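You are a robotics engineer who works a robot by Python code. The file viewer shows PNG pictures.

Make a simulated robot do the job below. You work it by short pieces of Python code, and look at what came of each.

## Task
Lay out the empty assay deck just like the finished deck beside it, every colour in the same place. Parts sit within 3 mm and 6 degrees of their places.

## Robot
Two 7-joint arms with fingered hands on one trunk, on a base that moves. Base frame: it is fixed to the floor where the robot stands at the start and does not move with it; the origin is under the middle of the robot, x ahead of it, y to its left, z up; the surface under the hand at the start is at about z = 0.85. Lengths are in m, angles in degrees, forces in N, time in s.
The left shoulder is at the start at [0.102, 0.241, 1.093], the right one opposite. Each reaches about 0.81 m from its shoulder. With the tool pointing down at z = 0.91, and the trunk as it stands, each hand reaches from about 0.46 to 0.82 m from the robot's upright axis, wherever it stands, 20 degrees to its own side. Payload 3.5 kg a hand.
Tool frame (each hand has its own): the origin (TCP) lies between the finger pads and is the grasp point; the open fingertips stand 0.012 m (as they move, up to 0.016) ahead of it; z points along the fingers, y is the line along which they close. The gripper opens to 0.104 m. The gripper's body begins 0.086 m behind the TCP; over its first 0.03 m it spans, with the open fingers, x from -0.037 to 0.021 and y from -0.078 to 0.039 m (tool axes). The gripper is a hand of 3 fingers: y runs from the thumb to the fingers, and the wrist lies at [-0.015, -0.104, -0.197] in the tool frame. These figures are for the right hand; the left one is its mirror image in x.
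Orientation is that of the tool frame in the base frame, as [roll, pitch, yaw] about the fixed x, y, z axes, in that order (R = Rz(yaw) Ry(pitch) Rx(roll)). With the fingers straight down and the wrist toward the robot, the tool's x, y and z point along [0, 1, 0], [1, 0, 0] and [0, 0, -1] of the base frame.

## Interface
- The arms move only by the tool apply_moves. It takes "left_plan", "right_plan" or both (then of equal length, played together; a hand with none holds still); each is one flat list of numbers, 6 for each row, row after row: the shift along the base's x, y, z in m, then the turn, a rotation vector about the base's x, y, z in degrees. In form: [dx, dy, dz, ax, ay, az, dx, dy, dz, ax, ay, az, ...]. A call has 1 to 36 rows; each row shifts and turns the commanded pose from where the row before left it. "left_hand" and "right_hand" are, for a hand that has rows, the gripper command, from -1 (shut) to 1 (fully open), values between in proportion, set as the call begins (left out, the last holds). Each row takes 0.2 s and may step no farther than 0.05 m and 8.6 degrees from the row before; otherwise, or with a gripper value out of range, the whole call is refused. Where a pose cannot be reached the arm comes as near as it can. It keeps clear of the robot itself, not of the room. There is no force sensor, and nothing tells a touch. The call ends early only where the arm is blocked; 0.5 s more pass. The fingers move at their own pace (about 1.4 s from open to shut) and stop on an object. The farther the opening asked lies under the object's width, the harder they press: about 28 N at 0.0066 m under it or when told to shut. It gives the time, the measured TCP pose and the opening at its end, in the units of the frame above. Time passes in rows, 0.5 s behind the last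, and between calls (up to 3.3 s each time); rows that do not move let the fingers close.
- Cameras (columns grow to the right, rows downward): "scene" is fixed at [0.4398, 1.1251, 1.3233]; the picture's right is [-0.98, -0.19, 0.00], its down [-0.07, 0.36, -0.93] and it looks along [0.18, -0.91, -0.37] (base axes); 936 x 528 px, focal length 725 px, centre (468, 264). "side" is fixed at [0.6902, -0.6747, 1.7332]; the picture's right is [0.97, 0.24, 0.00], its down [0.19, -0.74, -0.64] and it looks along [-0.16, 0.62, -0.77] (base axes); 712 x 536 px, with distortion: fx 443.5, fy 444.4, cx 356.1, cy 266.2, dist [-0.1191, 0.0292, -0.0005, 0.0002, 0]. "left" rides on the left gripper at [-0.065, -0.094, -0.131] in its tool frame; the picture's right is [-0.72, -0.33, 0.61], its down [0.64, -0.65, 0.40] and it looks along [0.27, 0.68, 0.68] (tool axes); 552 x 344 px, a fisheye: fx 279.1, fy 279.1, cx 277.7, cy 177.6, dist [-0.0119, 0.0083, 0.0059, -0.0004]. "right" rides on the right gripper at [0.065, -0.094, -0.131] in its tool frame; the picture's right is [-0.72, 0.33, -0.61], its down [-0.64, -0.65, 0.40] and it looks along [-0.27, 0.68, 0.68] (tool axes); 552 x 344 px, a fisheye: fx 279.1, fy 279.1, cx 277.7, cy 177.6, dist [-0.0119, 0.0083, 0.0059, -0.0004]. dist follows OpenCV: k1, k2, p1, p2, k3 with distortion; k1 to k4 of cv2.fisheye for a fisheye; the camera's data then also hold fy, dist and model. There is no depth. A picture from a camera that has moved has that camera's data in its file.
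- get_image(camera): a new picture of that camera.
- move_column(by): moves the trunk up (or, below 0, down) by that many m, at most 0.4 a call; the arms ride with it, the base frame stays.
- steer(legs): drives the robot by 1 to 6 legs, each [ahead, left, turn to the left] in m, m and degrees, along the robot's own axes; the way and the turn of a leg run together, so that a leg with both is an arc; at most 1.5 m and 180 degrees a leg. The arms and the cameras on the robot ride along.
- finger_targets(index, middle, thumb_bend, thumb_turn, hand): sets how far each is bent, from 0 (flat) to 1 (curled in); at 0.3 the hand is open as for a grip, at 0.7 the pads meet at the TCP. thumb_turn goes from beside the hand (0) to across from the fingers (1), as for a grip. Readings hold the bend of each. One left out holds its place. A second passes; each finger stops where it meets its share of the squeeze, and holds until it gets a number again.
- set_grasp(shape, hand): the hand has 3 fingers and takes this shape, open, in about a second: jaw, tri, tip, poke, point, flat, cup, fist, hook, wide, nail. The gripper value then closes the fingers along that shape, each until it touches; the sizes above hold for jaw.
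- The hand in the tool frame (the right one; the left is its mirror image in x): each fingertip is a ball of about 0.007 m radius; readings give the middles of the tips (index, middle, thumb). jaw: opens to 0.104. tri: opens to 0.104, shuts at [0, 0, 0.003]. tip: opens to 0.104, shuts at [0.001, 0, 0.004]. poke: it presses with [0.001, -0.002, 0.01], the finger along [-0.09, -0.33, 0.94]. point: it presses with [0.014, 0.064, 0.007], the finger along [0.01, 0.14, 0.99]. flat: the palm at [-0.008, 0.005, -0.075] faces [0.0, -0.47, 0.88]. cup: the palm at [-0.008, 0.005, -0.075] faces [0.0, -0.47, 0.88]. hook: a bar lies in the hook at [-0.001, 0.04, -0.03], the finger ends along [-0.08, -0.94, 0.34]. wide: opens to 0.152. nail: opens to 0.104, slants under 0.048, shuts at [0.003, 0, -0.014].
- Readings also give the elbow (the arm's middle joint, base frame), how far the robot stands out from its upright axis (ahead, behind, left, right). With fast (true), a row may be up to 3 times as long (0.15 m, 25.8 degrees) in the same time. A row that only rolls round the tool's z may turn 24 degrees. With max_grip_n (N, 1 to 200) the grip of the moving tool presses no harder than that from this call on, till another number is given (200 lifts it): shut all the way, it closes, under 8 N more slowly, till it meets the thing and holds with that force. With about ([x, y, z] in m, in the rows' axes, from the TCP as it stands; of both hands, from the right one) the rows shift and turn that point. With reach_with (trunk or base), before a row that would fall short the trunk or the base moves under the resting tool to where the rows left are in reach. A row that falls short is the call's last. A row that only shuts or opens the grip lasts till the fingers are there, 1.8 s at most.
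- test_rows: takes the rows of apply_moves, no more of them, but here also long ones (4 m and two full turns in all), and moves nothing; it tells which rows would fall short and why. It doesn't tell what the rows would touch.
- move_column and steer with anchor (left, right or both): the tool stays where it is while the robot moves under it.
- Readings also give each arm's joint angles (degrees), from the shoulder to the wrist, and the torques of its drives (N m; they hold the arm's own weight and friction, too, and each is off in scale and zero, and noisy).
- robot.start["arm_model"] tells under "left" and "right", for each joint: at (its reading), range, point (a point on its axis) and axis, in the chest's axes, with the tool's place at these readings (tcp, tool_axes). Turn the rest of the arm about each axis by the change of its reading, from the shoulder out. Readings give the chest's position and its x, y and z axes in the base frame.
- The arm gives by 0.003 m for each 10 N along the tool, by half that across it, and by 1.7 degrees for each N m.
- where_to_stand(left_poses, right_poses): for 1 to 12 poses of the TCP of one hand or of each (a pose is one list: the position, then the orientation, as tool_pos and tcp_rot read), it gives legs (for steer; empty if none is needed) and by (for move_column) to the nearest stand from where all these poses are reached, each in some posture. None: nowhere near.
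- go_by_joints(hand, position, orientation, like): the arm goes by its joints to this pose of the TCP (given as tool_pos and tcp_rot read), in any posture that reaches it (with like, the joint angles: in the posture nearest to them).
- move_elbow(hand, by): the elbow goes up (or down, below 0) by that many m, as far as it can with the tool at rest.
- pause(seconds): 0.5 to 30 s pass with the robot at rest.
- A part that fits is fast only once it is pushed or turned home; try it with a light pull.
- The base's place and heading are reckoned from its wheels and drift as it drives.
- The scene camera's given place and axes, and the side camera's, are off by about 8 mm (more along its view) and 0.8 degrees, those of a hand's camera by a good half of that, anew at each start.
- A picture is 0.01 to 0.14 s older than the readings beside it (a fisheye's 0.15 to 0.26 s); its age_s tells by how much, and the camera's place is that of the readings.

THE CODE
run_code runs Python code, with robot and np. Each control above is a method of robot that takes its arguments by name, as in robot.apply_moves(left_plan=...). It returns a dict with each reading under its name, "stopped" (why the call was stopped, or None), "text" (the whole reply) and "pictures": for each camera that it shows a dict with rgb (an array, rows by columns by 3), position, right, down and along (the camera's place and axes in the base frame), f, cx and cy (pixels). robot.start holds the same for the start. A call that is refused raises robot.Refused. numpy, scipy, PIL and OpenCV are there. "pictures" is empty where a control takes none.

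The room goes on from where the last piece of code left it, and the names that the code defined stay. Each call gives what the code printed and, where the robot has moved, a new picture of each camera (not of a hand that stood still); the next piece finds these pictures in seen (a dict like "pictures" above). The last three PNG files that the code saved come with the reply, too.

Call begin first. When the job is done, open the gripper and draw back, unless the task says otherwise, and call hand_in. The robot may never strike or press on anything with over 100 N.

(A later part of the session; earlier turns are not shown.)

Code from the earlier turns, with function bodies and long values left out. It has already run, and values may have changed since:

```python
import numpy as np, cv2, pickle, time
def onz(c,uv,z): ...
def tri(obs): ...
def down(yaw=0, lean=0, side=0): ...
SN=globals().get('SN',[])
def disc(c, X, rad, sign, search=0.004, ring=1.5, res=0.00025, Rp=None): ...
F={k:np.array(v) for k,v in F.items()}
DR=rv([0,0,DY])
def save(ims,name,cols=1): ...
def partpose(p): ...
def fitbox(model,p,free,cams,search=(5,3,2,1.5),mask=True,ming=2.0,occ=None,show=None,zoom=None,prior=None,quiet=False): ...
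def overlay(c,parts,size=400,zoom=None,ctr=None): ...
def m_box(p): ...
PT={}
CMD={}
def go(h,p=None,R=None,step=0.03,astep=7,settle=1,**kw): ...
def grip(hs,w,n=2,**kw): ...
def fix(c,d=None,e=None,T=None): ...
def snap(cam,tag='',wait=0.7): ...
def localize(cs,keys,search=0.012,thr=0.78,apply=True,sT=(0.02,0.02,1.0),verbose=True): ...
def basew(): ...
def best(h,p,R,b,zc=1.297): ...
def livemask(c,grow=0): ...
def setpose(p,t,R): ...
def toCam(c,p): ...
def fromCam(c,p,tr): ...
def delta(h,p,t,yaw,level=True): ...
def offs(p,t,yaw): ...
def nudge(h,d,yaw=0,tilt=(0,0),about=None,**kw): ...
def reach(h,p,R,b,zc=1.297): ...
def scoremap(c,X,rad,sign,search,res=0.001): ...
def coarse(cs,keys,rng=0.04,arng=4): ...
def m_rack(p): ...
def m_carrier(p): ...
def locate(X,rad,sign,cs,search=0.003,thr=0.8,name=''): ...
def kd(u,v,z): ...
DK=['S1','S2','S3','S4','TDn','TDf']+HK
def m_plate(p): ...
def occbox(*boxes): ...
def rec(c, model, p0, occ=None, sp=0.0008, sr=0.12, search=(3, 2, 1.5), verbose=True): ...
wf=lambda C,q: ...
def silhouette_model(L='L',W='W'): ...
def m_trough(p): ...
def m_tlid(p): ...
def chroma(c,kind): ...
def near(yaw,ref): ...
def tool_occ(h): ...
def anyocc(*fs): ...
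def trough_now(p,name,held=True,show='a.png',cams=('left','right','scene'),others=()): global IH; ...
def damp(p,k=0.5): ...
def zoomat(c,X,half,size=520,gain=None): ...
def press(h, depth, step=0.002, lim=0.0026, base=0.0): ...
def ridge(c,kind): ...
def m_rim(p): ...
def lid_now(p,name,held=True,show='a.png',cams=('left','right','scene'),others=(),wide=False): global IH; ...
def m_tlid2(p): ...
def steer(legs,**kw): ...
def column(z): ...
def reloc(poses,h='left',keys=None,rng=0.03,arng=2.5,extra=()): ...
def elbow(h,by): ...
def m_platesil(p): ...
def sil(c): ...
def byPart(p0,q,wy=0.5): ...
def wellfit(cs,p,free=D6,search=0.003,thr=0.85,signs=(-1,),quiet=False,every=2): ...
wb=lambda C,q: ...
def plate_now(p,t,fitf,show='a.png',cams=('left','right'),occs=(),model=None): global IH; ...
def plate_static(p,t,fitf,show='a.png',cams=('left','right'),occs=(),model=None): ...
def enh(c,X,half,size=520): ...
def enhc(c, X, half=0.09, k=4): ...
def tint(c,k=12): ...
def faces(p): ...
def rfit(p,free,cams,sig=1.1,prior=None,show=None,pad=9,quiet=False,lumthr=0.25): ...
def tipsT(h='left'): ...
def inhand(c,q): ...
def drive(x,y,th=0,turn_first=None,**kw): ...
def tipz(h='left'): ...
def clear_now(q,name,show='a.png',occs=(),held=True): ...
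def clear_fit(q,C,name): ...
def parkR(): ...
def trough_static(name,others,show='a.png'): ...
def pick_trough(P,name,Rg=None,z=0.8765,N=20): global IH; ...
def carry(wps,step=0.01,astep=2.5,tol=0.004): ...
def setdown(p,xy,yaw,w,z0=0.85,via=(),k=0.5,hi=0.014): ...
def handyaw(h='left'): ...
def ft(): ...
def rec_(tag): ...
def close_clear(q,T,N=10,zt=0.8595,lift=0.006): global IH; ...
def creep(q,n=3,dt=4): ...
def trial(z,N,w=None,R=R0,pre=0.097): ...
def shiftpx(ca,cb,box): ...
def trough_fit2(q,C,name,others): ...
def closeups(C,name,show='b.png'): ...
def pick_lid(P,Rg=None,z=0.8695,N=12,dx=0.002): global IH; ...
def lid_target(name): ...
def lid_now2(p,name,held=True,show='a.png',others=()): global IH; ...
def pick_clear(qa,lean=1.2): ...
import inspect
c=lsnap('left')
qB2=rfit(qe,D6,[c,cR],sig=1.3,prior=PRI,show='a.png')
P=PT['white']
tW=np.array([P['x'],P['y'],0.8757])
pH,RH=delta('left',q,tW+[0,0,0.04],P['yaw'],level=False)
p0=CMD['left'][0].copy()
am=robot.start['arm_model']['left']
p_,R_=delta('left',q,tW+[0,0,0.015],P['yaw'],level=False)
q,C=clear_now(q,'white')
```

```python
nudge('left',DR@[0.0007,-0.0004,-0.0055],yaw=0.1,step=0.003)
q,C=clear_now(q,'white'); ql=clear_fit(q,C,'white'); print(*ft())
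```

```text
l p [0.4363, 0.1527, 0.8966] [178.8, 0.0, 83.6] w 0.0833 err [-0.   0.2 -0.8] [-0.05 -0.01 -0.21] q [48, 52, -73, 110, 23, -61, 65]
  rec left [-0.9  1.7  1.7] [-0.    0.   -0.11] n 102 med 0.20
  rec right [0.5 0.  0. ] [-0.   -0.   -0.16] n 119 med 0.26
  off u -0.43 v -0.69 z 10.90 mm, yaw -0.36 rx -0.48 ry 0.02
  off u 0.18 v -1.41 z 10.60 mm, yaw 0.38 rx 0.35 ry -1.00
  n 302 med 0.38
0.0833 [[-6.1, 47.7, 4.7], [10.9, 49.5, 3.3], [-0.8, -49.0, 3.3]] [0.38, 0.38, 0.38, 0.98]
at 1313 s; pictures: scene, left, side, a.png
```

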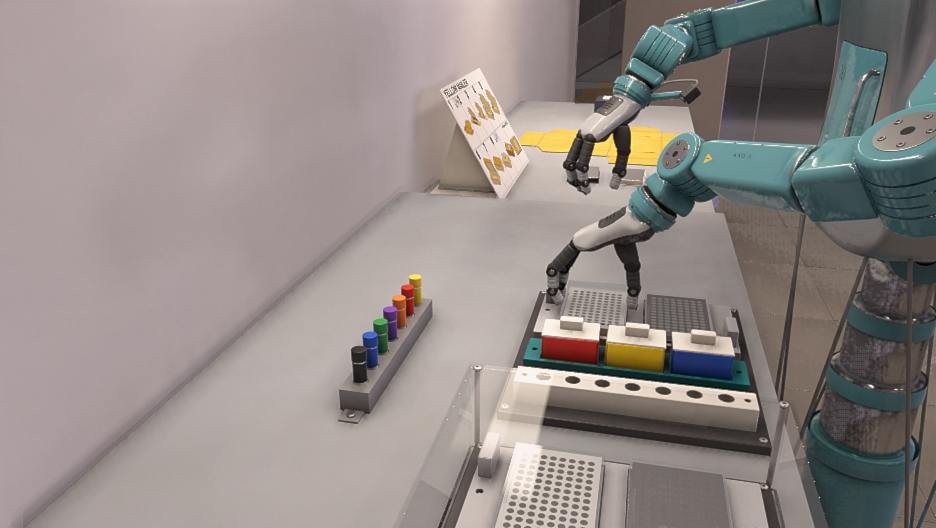

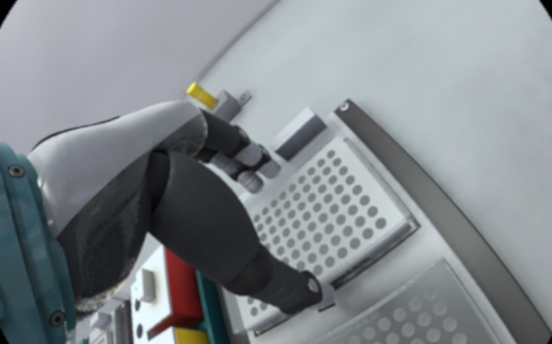

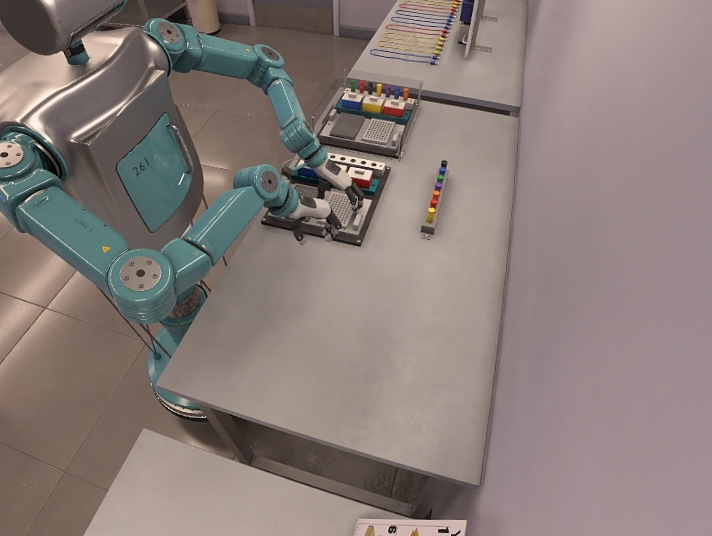

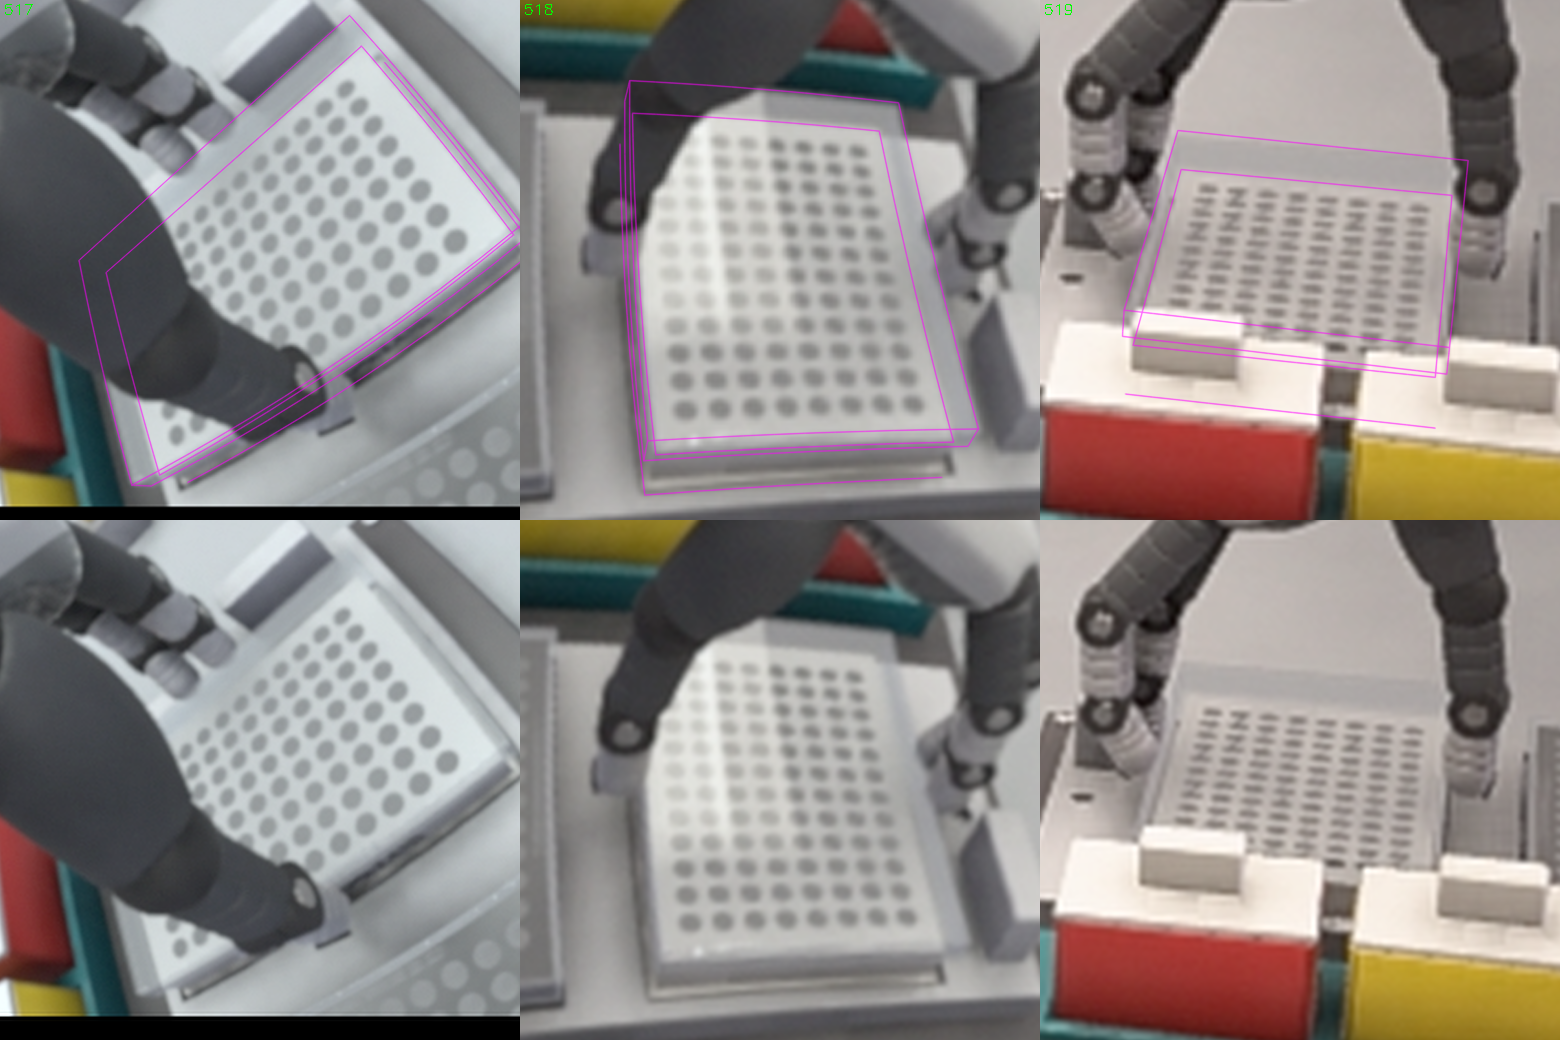

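```python
nudge('left',DR@[0.0001,0.0004,0],step=0.003,quiet=True)
press('left',0.009,step=0.0015,lim=0.0026)
q,C=clear_now(q,'white'); ql=clear_fit(q,C,'white'); print(*ft())
```

```text
pressed 9.0 of 9.0 mm, lag [np.float64(0.1), np.float64(-0.6), np.float64(0.7), np.float64(0.8), np.float64(-0.7), np.float64(0.2)]
  rec left [-0.6  1.4  0.7] [-0.  -0.  -0.1] n 104 med 0.29
  rec right [ 0.6 -0.1  0. ] [ 0.   -0.   -0.19] n 116 med 0.30
  off u -0.18 v 0.45 z 2.08 mm, yaw -0.22 rx -0.56 ry 0.08
  off u 0.15 v 0.64 z 1.21 mm, yaw 0.40 rx -0.94 ry -0.29
  n 289 med 0.35
0.0833 [[-6.1, 47.7, 4.7], [10.9, 49.5, 3.3], [-0.8, -49.0, 3.3]] [0.38, 0.38, 0.38, 0.98]
at 1317 s; pictures: scene, left, side, a.png
```

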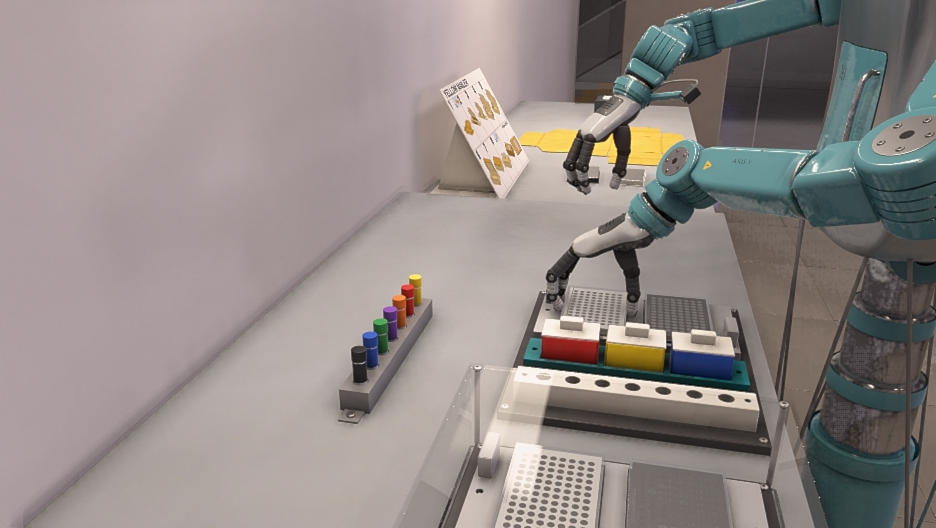

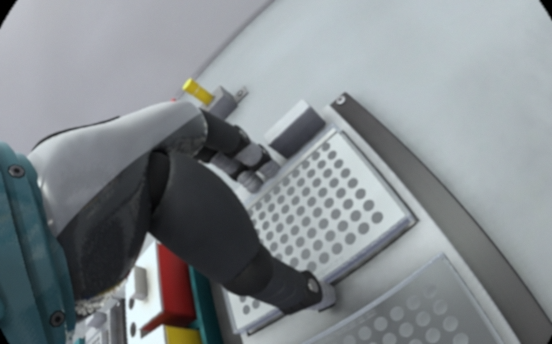

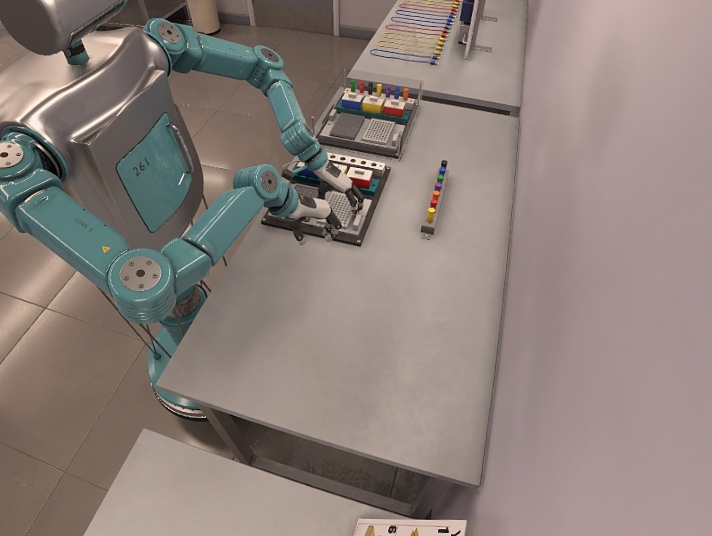

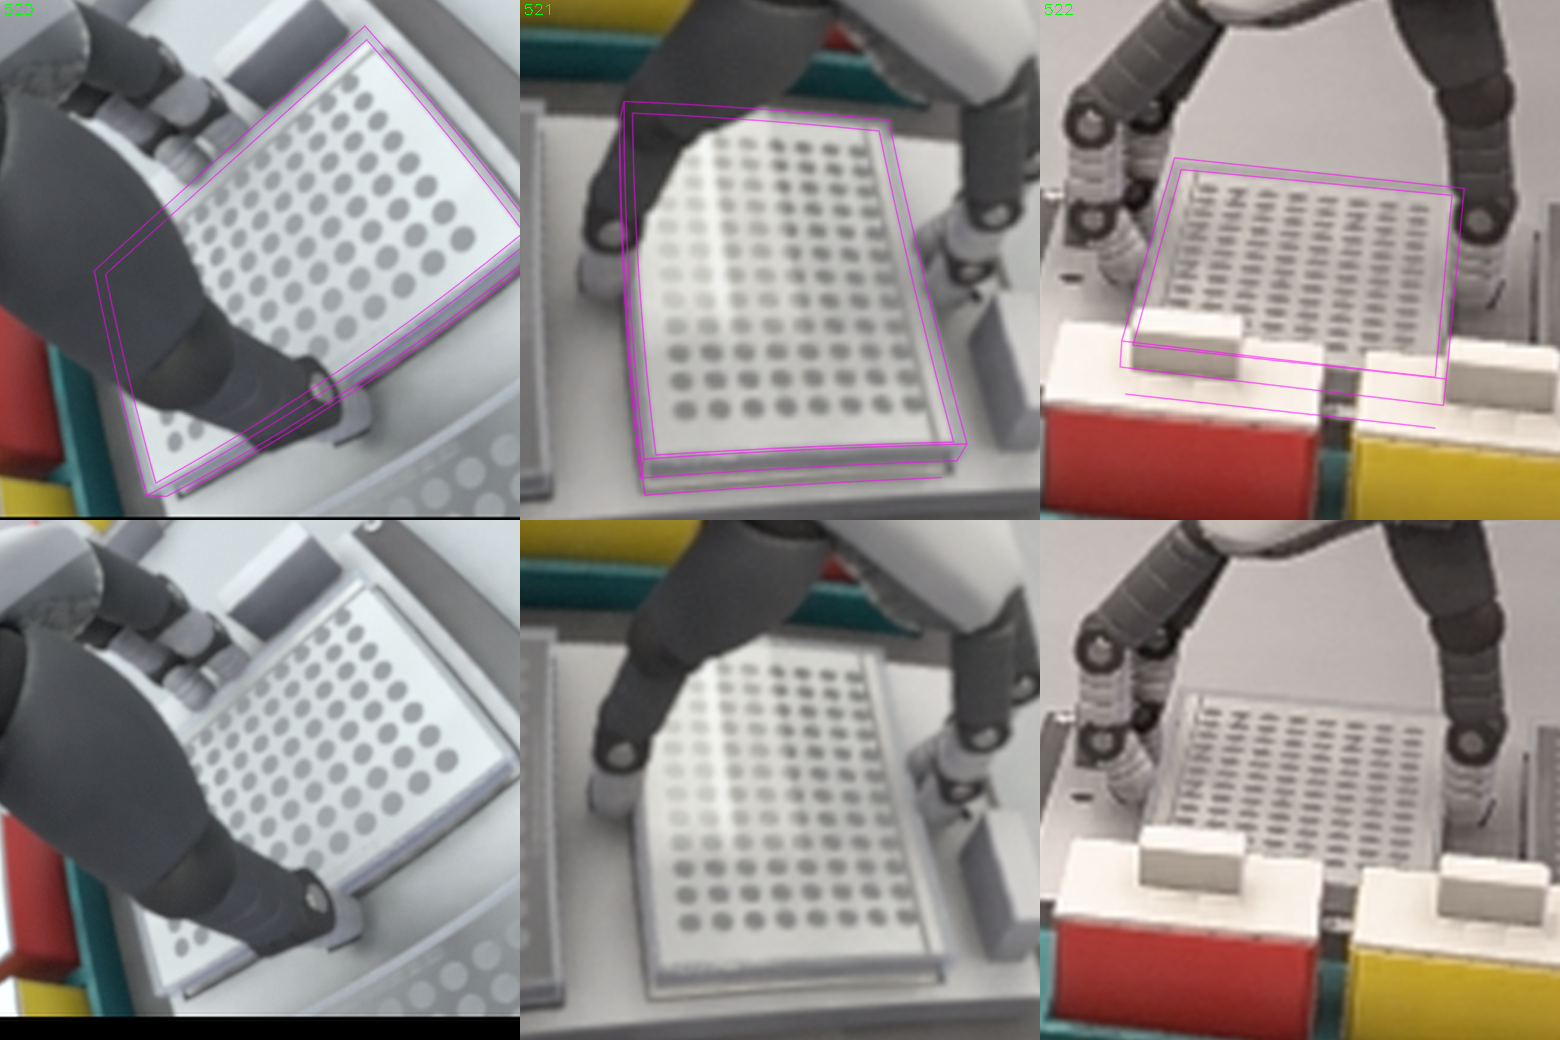

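```python
press('left',0.0015,step=0.0015,lim=0.0026)
grip('left',0.092,n=4); print(*ft())
nudge('left',[0,0,0.012],step=0.004); nudge('left',[0,0,0.04],step=0.012)
q0=dict(q,x=P['x'],y=P['y'],z=0.8760,yaw=P['yaw'],rx=0,ry=0)
q0,C=clear_now(q0,'white',held=False); ql=clear_fit(q0,C,'white')
```

```text
pressed 1.5 of 1.5 mm, lag [np.float64(1.8)]
l p [0.4371, 0.1528, 0.888] [178.8, -0.1, 83.6] w 0.0912 err [ 0.6 -0.   1.1] [ 0.05 -0.01 -0.21] q [48, 51, -74, 109, 21, -59, 66]
0.0912 [[-6.7, 53.3, 3.8], [10.8, 52.6, 4.2], [-0.3, -54.6, 2.4]] [0.34, 0.35, 0.36, 0.98]
l p [0.4371, 0.1535, 0.8994] [178.8, 0.0, 83.8] w 0.0912 err [0.6 0.7 0.5] [-0.05 -0.01 -0.01] q [49, 52, -74, 110, 23, -61, 66]
l p [0.4362, 0.1523, 0.9378] [178.8, 0.0, 83.8] w 0.0912 err [-0.2 -0.6 -1.1] [-0.05 -0.01 -0.01] q [52, 54, -71, 116, 28, -66, 64]
  rec left [-0.6 -0.   1.2] [-0.   -0.   -0.05] n 91 med 0.20
  rec right [ 0.4  0.4 -0.5] [-0.    0.01 -0.04] n 140 med 0.28
  off u -0.08 v 0.88 z 0.94 mm, yaw 0.18 rx -0.73 ry -0.34
  n 405 med 0.42
at 1322 s; pictures: scene, left, side, a.png
```

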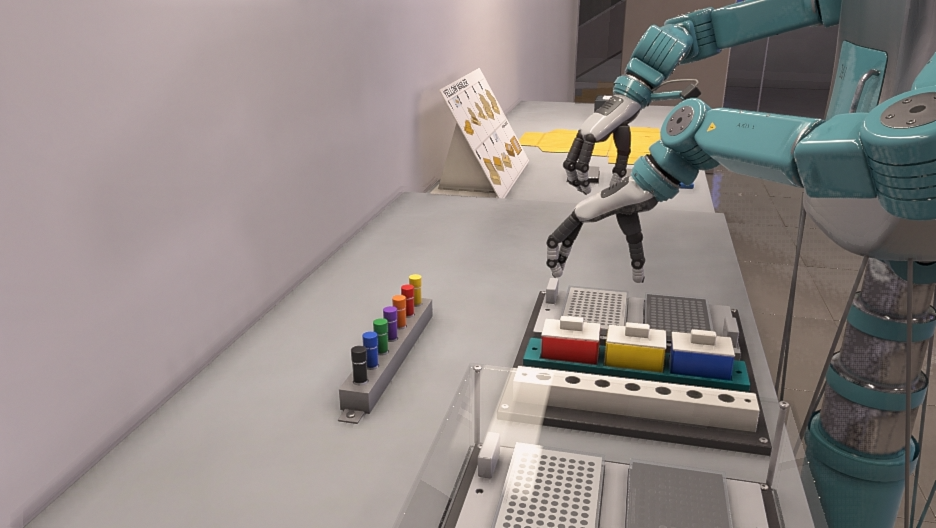

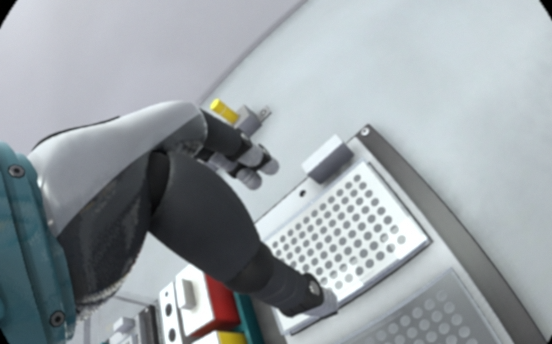

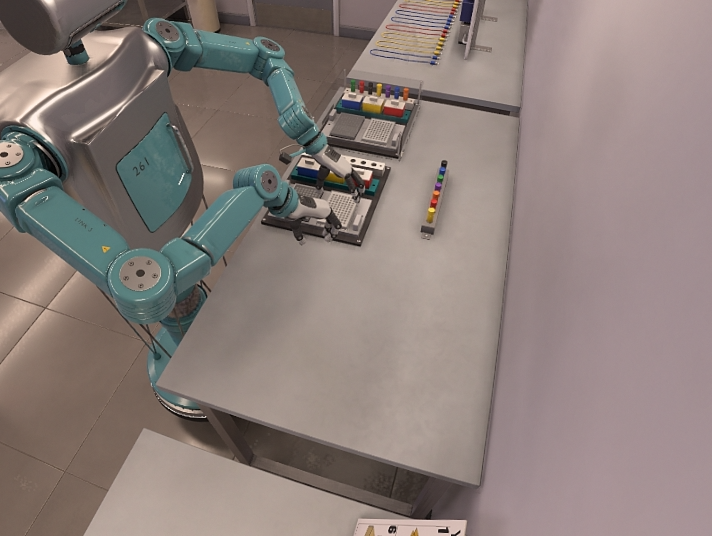

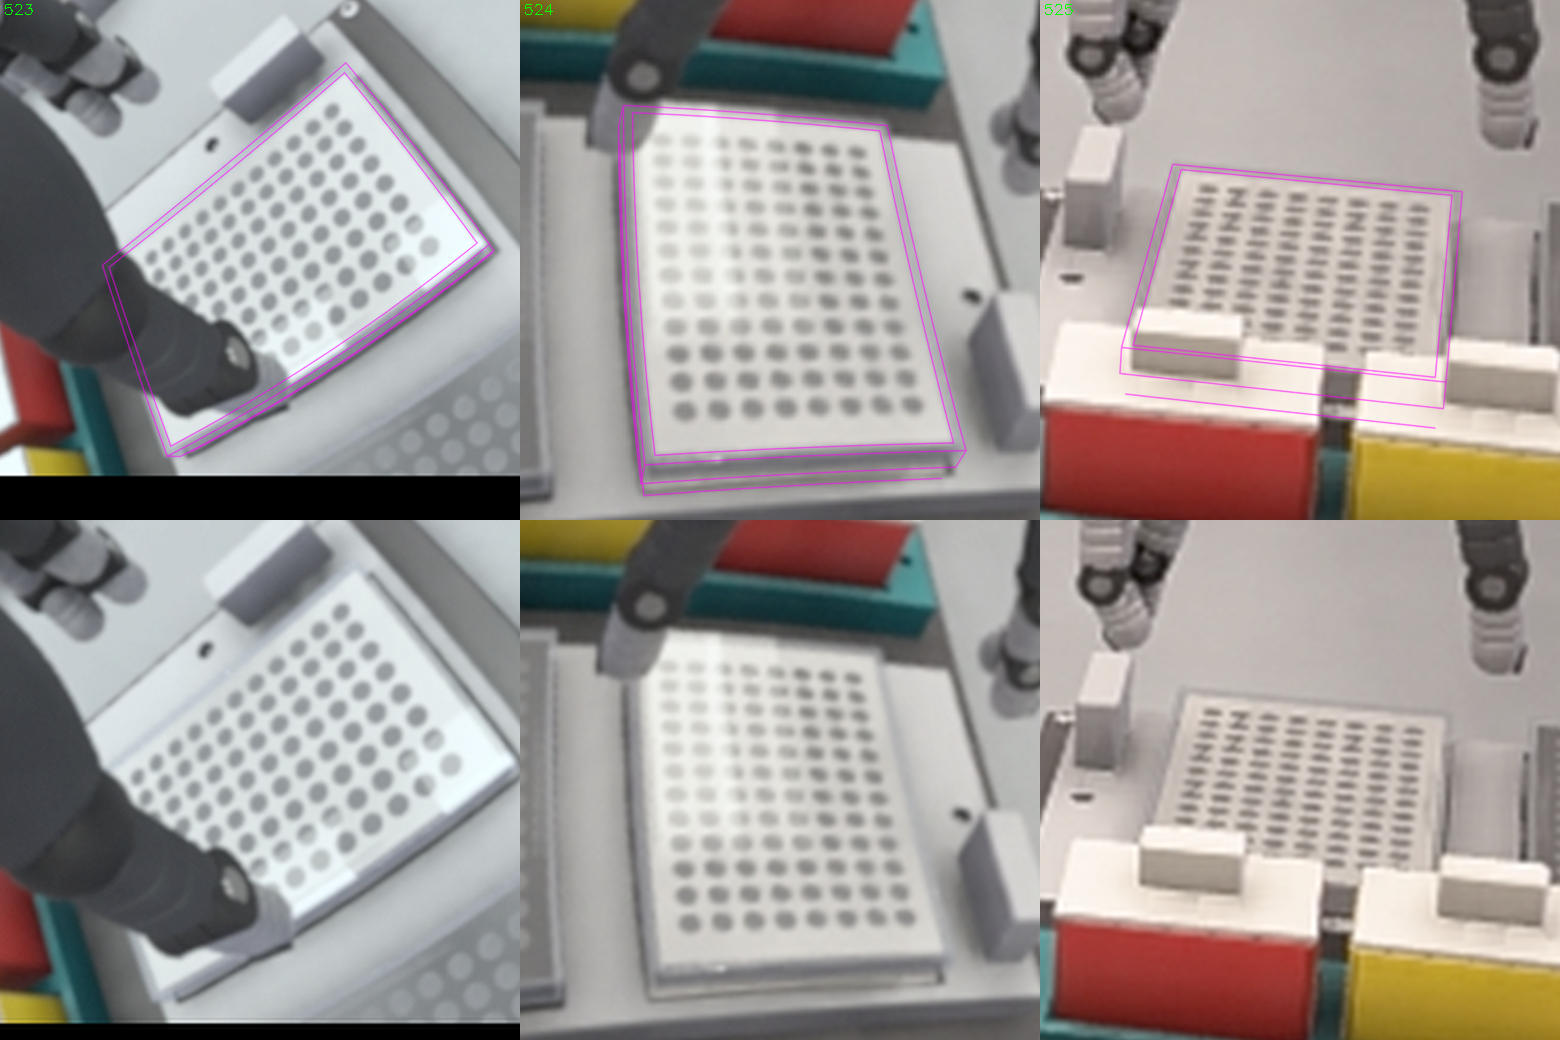

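```python
PT['lidB']=dict(q0)
nudge('left',[0,0,0.06],step=0.02)
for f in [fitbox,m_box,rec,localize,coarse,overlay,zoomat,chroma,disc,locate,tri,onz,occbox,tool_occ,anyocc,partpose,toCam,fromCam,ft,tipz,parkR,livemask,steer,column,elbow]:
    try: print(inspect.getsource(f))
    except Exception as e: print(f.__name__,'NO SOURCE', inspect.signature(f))
print(DK); print({k:np.round(v,4) if not isinstance(v,dict) else v for k,v in F.items() if k.startswith('H')}); print(PT['rack'])
```

```text
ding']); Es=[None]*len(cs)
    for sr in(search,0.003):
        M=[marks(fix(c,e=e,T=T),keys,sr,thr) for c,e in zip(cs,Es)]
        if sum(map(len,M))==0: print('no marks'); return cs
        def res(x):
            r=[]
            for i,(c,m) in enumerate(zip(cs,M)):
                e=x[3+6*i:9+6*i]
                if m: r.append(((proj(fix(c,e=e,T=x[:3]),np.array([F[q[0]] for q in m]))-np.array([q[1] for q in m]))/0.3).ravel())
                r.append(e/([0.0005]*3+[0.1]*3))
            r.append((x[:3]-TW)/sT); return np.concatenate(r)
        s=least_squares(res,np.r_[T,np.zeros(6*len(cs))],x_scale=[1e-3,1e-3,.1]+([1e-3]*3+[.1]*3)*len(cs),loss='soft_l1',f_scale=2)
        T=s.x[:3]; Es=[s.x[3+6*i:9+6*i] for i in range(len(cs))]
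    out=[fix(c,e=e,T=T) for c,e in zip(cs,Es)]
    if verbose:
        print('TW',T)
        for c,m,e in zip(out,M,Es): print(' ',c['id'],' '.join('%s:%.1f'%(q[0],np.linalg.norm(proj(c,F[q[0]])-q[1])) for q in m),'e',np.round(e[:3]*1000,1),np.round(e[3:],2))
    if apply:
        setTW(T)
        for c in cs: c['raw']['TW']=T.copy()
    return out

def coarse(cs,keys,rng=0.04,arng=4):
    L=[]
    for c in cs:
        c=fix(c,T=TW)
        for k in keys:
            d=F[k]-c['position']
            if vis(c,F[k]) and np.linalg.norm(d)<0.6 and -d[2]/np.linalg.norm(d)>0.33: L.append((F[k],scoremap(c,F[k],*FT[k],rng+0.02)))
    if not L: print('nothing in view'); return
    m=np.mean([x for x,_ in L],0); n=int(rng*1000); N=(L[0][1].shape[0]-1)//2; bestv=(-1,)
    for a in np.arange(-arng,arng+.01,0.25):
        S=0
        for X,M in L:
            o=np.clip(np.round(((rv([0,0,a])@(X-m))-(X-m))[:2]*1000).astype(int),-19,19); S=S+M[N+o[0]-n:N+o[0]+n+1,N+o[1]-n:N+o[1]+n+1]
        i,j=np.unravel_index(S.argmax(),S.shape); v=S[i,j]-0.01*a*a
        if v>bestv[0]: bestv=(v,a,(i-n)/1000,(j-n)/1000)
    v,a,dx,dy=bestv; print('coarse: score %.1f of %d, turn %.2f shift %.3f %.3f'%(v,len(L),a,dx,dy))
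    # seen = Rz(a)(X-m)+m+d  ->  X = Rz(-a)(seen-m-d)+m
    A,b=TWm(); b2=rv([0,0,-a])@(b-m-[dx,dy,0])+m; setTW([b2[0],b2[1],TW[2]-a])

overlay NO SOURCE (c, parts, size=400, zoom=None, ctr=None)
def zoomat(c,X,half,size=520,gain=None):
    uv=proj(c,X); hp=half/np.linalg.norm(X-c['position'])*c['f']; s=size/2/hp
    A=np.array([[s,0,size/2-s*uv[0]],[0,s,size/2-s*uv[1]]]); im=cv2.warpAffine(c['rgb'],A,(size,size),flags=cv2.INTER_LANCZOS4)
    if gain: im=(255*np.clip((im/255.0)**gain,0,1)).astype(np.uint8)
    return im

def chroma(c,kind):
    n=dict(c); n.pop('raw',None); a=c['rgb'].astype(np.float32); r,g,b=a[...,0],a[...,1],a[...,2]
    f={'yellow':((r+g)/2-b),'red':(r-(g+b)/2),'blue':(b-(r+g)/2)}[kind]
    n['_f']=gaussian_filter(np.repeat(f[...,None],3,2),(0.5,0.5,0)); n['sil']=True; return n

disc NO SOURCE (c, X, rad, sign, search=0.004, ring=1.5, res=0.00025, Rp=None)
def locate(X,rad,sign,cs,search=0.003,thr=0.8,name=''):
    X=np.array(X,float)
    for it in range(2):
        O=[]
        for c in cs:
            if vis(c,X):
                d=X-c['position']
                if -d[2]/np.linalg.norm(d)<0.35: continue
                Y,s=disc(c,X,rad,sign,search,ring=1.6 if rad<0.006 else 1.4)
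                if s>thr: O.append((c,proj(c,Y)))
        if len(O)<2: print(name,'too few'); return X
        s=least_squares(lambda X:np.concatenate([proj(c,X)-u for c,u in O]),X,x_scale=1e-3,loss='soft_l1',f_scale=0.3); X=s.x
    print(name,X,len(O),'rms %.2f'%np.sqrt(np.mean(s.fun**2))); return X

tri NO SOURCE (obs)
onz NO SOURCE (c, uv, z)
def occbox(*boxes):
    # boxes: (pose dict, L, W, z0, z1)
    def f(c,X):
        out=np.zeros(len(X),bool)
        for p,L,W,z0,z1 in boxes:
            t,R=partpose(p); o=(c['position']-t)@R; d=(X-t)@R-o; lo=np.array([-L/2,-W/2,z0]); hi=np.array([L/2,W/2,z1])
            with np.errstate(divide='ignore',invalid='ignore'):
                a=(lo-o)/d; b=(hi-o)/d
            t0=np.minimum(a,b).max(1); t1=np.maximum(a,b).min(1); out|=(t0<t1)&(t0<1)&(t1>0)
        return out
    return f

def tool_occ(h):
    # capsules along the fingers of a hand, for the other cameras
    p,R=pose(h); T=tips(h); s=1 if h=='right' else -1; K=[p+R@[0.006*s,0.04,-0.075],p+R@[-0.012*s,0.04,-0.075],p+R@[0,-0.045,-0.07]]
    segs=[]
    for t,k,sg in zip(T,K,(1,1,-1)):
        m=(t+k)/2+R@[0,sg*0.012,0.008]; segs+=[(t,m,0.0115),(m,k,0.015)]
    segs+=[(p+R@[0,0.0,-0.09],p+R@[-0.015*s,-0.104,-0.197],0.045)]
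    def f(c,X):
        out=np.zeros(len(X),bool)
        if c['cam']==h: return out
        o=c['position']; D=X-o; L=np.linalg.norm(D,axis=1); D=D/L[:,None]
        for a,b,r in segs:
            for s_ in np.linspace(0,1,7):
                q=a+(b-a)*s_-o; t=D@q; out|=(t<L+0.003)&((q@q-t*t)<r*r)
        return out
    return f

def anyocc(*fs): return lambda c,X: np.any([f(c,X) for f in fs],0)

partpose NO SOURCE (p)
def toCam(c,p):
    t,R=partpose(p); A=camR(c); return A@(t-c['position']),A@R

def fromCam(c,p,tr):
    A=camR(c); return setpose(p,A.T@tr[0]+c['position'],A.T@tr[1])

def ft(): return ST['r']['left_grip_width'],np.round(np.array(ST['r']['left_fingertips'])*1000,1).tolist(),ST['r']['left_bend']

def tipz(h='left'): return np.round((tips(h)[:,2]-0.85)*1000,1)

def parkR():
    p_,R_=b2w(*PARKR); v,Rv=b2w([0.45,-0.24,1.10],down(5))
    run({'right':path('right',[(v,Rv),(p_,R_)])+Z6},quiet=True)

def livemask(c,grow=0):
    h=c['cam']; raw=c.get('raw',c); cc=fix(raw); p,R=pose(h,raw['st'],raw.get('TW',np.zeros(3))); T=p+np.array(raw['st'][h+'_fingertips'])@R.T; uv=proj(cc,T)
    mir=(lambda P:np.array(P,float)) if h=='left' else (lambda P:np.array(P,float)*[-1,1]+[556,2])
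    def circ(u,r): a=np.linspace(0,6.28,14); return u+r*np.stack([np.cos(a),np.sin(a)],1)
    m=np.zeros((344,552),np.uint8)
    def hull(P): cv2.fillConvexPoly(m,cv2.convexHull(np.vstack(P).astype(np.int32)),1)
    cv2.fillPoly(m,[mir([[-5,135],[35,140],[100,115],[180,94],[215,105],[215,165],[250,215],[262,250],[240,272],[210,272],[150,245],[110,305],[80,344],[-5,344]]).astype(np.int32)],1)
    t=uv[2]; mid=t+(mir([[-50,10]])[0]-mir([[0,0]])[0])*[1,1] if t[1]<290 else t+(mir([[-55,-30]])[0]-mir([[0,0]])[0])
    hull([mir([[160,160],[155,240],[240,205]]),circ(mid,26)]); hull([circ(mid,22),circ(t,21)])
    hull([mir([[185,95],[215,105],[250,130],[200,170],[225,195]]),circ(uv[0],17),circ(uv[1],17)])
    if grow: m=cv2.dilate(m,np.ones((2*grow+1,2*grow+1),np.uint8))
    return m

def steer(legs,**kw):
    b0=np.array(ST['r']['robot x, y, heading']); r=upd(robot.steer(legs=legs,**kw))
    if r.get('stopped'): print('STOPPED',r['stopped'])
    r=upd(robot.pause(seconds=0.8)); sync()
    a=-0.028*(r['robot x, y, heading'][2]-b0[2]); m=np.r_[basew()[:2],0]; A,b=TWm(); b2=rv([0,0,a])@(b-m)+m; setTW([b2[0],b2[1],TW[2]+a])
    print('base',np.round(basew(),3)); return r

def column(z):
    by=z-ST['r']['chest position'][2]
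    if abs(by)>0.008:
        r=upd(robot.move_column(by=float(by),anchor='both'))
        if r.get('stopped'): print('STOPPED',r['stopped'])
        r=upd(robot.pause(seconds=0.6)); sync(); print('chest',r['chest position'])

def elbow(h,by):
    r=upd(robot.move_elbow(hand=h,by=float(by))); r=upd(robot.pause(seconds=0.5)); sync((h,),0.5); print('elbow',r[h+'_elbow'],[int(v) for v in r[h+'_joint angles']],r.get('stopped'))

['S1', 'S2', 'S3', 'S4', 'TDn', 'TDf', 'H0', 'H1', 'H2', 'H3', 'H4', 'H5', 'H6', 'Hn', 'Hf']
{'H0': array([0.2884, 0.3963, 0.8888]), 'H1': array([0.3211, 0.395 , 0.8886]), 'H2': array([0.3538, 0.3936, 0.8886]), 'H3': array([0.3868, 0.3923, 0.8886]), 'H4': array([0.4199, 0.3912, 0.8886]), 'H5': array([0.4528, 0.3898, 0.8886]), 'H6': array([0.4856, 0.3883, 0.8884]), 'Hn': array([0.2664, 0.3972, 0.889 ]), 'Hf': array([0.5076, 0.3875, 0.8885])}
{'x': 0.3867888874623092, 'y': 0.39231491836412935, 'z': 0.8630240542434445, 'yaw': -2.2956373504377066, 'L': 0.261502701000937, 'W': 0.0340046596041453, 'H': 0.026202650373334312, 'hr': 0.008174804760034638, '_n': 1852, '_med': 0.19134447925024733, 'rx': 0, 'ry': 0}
at 1323 s; pictures: scene, left, side
```

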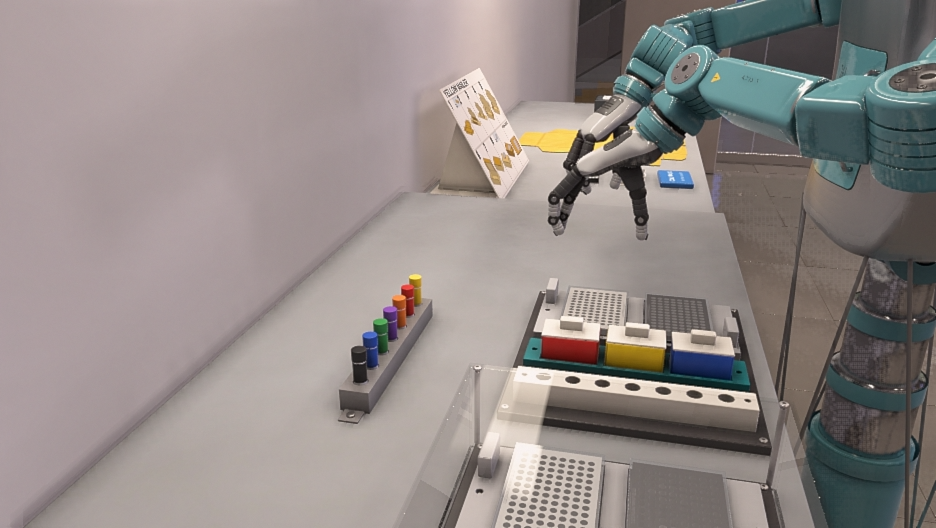

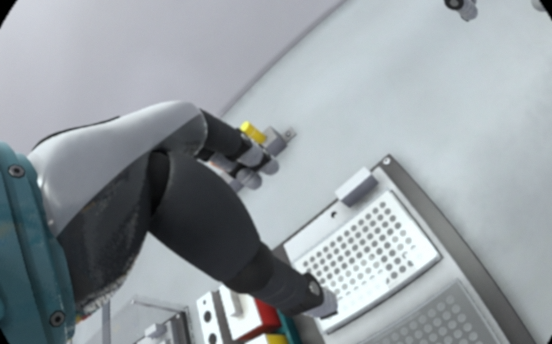

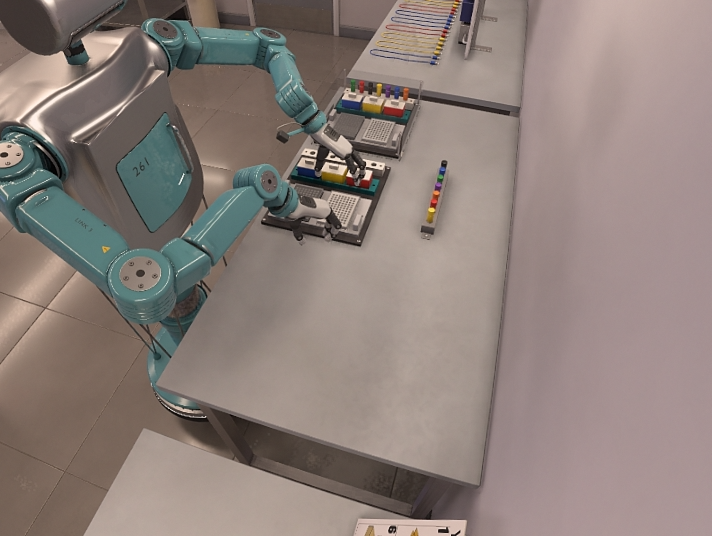

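```python
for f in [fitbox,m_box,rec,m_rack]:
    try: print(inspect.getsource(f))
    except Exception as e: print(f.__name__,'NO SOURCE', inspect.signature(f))
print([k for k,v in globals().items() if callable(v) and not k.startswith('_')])
cS=snap('scene',wait=0); cD=snap('side',wait=0)
save([zoomat(cS,np.array([0.685,0.33,0.895]),0.075,800),zoomat(cD,np.array([0.685,0.32,0.895]),0.13,800)],'a.png',2)
print([(i,SN[i]['cam']) for i in range(45,56)])
save([zoomat(fix(SN[i]),kd(0,0.13,0.9) if True else 0,0.15,640) for i in range(47,53)],'b.png',3)
```

```text
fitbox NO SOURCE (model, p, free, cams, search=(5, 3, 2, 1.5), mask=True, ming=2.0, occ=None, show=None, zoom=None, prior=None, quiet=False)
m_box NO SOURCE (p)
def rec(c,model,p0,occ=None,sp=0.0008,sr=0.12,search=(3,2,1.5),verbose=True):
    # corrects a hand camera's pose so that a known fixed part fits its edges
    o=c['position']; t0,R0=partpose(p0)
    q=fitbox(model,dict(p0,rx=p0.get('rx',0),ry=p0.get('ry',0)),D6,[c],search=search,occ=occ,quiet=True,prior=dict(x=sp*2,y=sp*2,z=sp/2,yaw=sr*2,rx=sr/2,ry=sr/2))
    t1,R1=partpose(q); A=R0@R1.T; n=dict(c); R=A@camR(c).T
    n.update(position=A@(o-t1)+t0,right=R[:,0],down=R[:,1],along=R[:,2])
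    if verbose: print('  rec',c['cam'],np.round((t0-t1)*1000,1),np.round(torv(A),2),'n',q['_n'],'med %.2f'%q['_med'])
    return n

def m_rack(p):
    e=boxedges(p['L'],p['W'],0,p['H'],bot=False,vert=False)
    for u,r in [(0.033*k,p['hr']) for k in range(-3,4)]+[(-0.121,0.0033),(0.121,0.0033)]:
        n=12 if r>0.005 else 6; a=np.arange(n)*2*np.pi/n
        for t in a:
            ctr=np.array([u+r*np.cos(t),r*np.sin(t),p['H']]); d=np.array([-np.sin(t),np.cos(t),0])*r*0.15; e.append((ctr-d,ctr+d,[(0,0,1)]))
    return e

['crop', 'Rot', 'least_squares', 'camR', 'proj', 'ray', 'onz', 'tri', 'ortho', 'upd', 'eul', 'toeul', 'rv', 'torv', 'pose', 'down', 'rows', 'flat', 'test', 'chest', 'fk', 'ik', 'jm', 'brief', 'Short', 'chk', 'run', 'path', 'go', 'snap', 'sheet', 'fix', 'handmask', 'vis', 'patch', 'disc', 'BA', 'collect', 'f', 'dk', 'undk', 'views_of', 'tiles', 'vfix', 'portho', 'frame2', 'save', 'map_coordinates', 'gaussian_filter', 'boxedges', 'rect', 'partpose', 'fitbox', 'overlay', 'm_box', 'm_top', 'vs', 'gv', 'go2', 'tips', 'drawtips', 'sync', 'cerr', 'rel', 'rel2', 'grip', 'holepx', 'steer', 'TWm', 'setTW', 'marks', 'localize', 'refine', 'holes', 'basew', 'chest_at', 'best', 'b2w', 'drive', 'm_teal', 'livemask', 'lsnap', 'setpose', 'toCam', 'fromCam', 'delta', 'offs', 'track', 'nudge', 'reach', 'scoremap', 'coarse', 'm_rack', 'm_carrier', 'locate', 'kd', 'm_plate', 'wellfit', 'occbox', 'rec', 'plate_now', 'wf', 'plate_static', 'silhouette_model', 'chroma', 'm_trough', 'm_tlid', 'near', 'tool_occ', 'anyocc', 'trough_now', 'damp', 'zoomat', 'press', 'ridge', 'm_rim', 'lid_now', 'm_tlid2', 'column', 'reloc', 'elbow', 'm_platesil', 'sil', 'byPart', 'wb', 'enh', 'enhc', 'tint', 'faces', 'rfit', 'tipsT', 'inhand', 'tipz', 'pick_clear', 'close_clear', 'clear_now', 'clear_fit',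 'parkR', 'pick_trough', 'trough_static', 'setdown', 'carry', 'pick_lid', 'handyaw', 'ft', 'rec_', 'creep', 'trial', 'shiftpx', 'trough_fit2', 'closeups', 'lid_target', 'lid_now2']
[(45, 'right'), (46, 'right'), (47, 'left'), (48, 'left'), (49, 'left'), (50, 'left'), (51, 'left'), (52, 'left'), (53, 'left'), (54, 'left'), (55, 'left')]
at 1323 s; pictures: a.png, b.png
```

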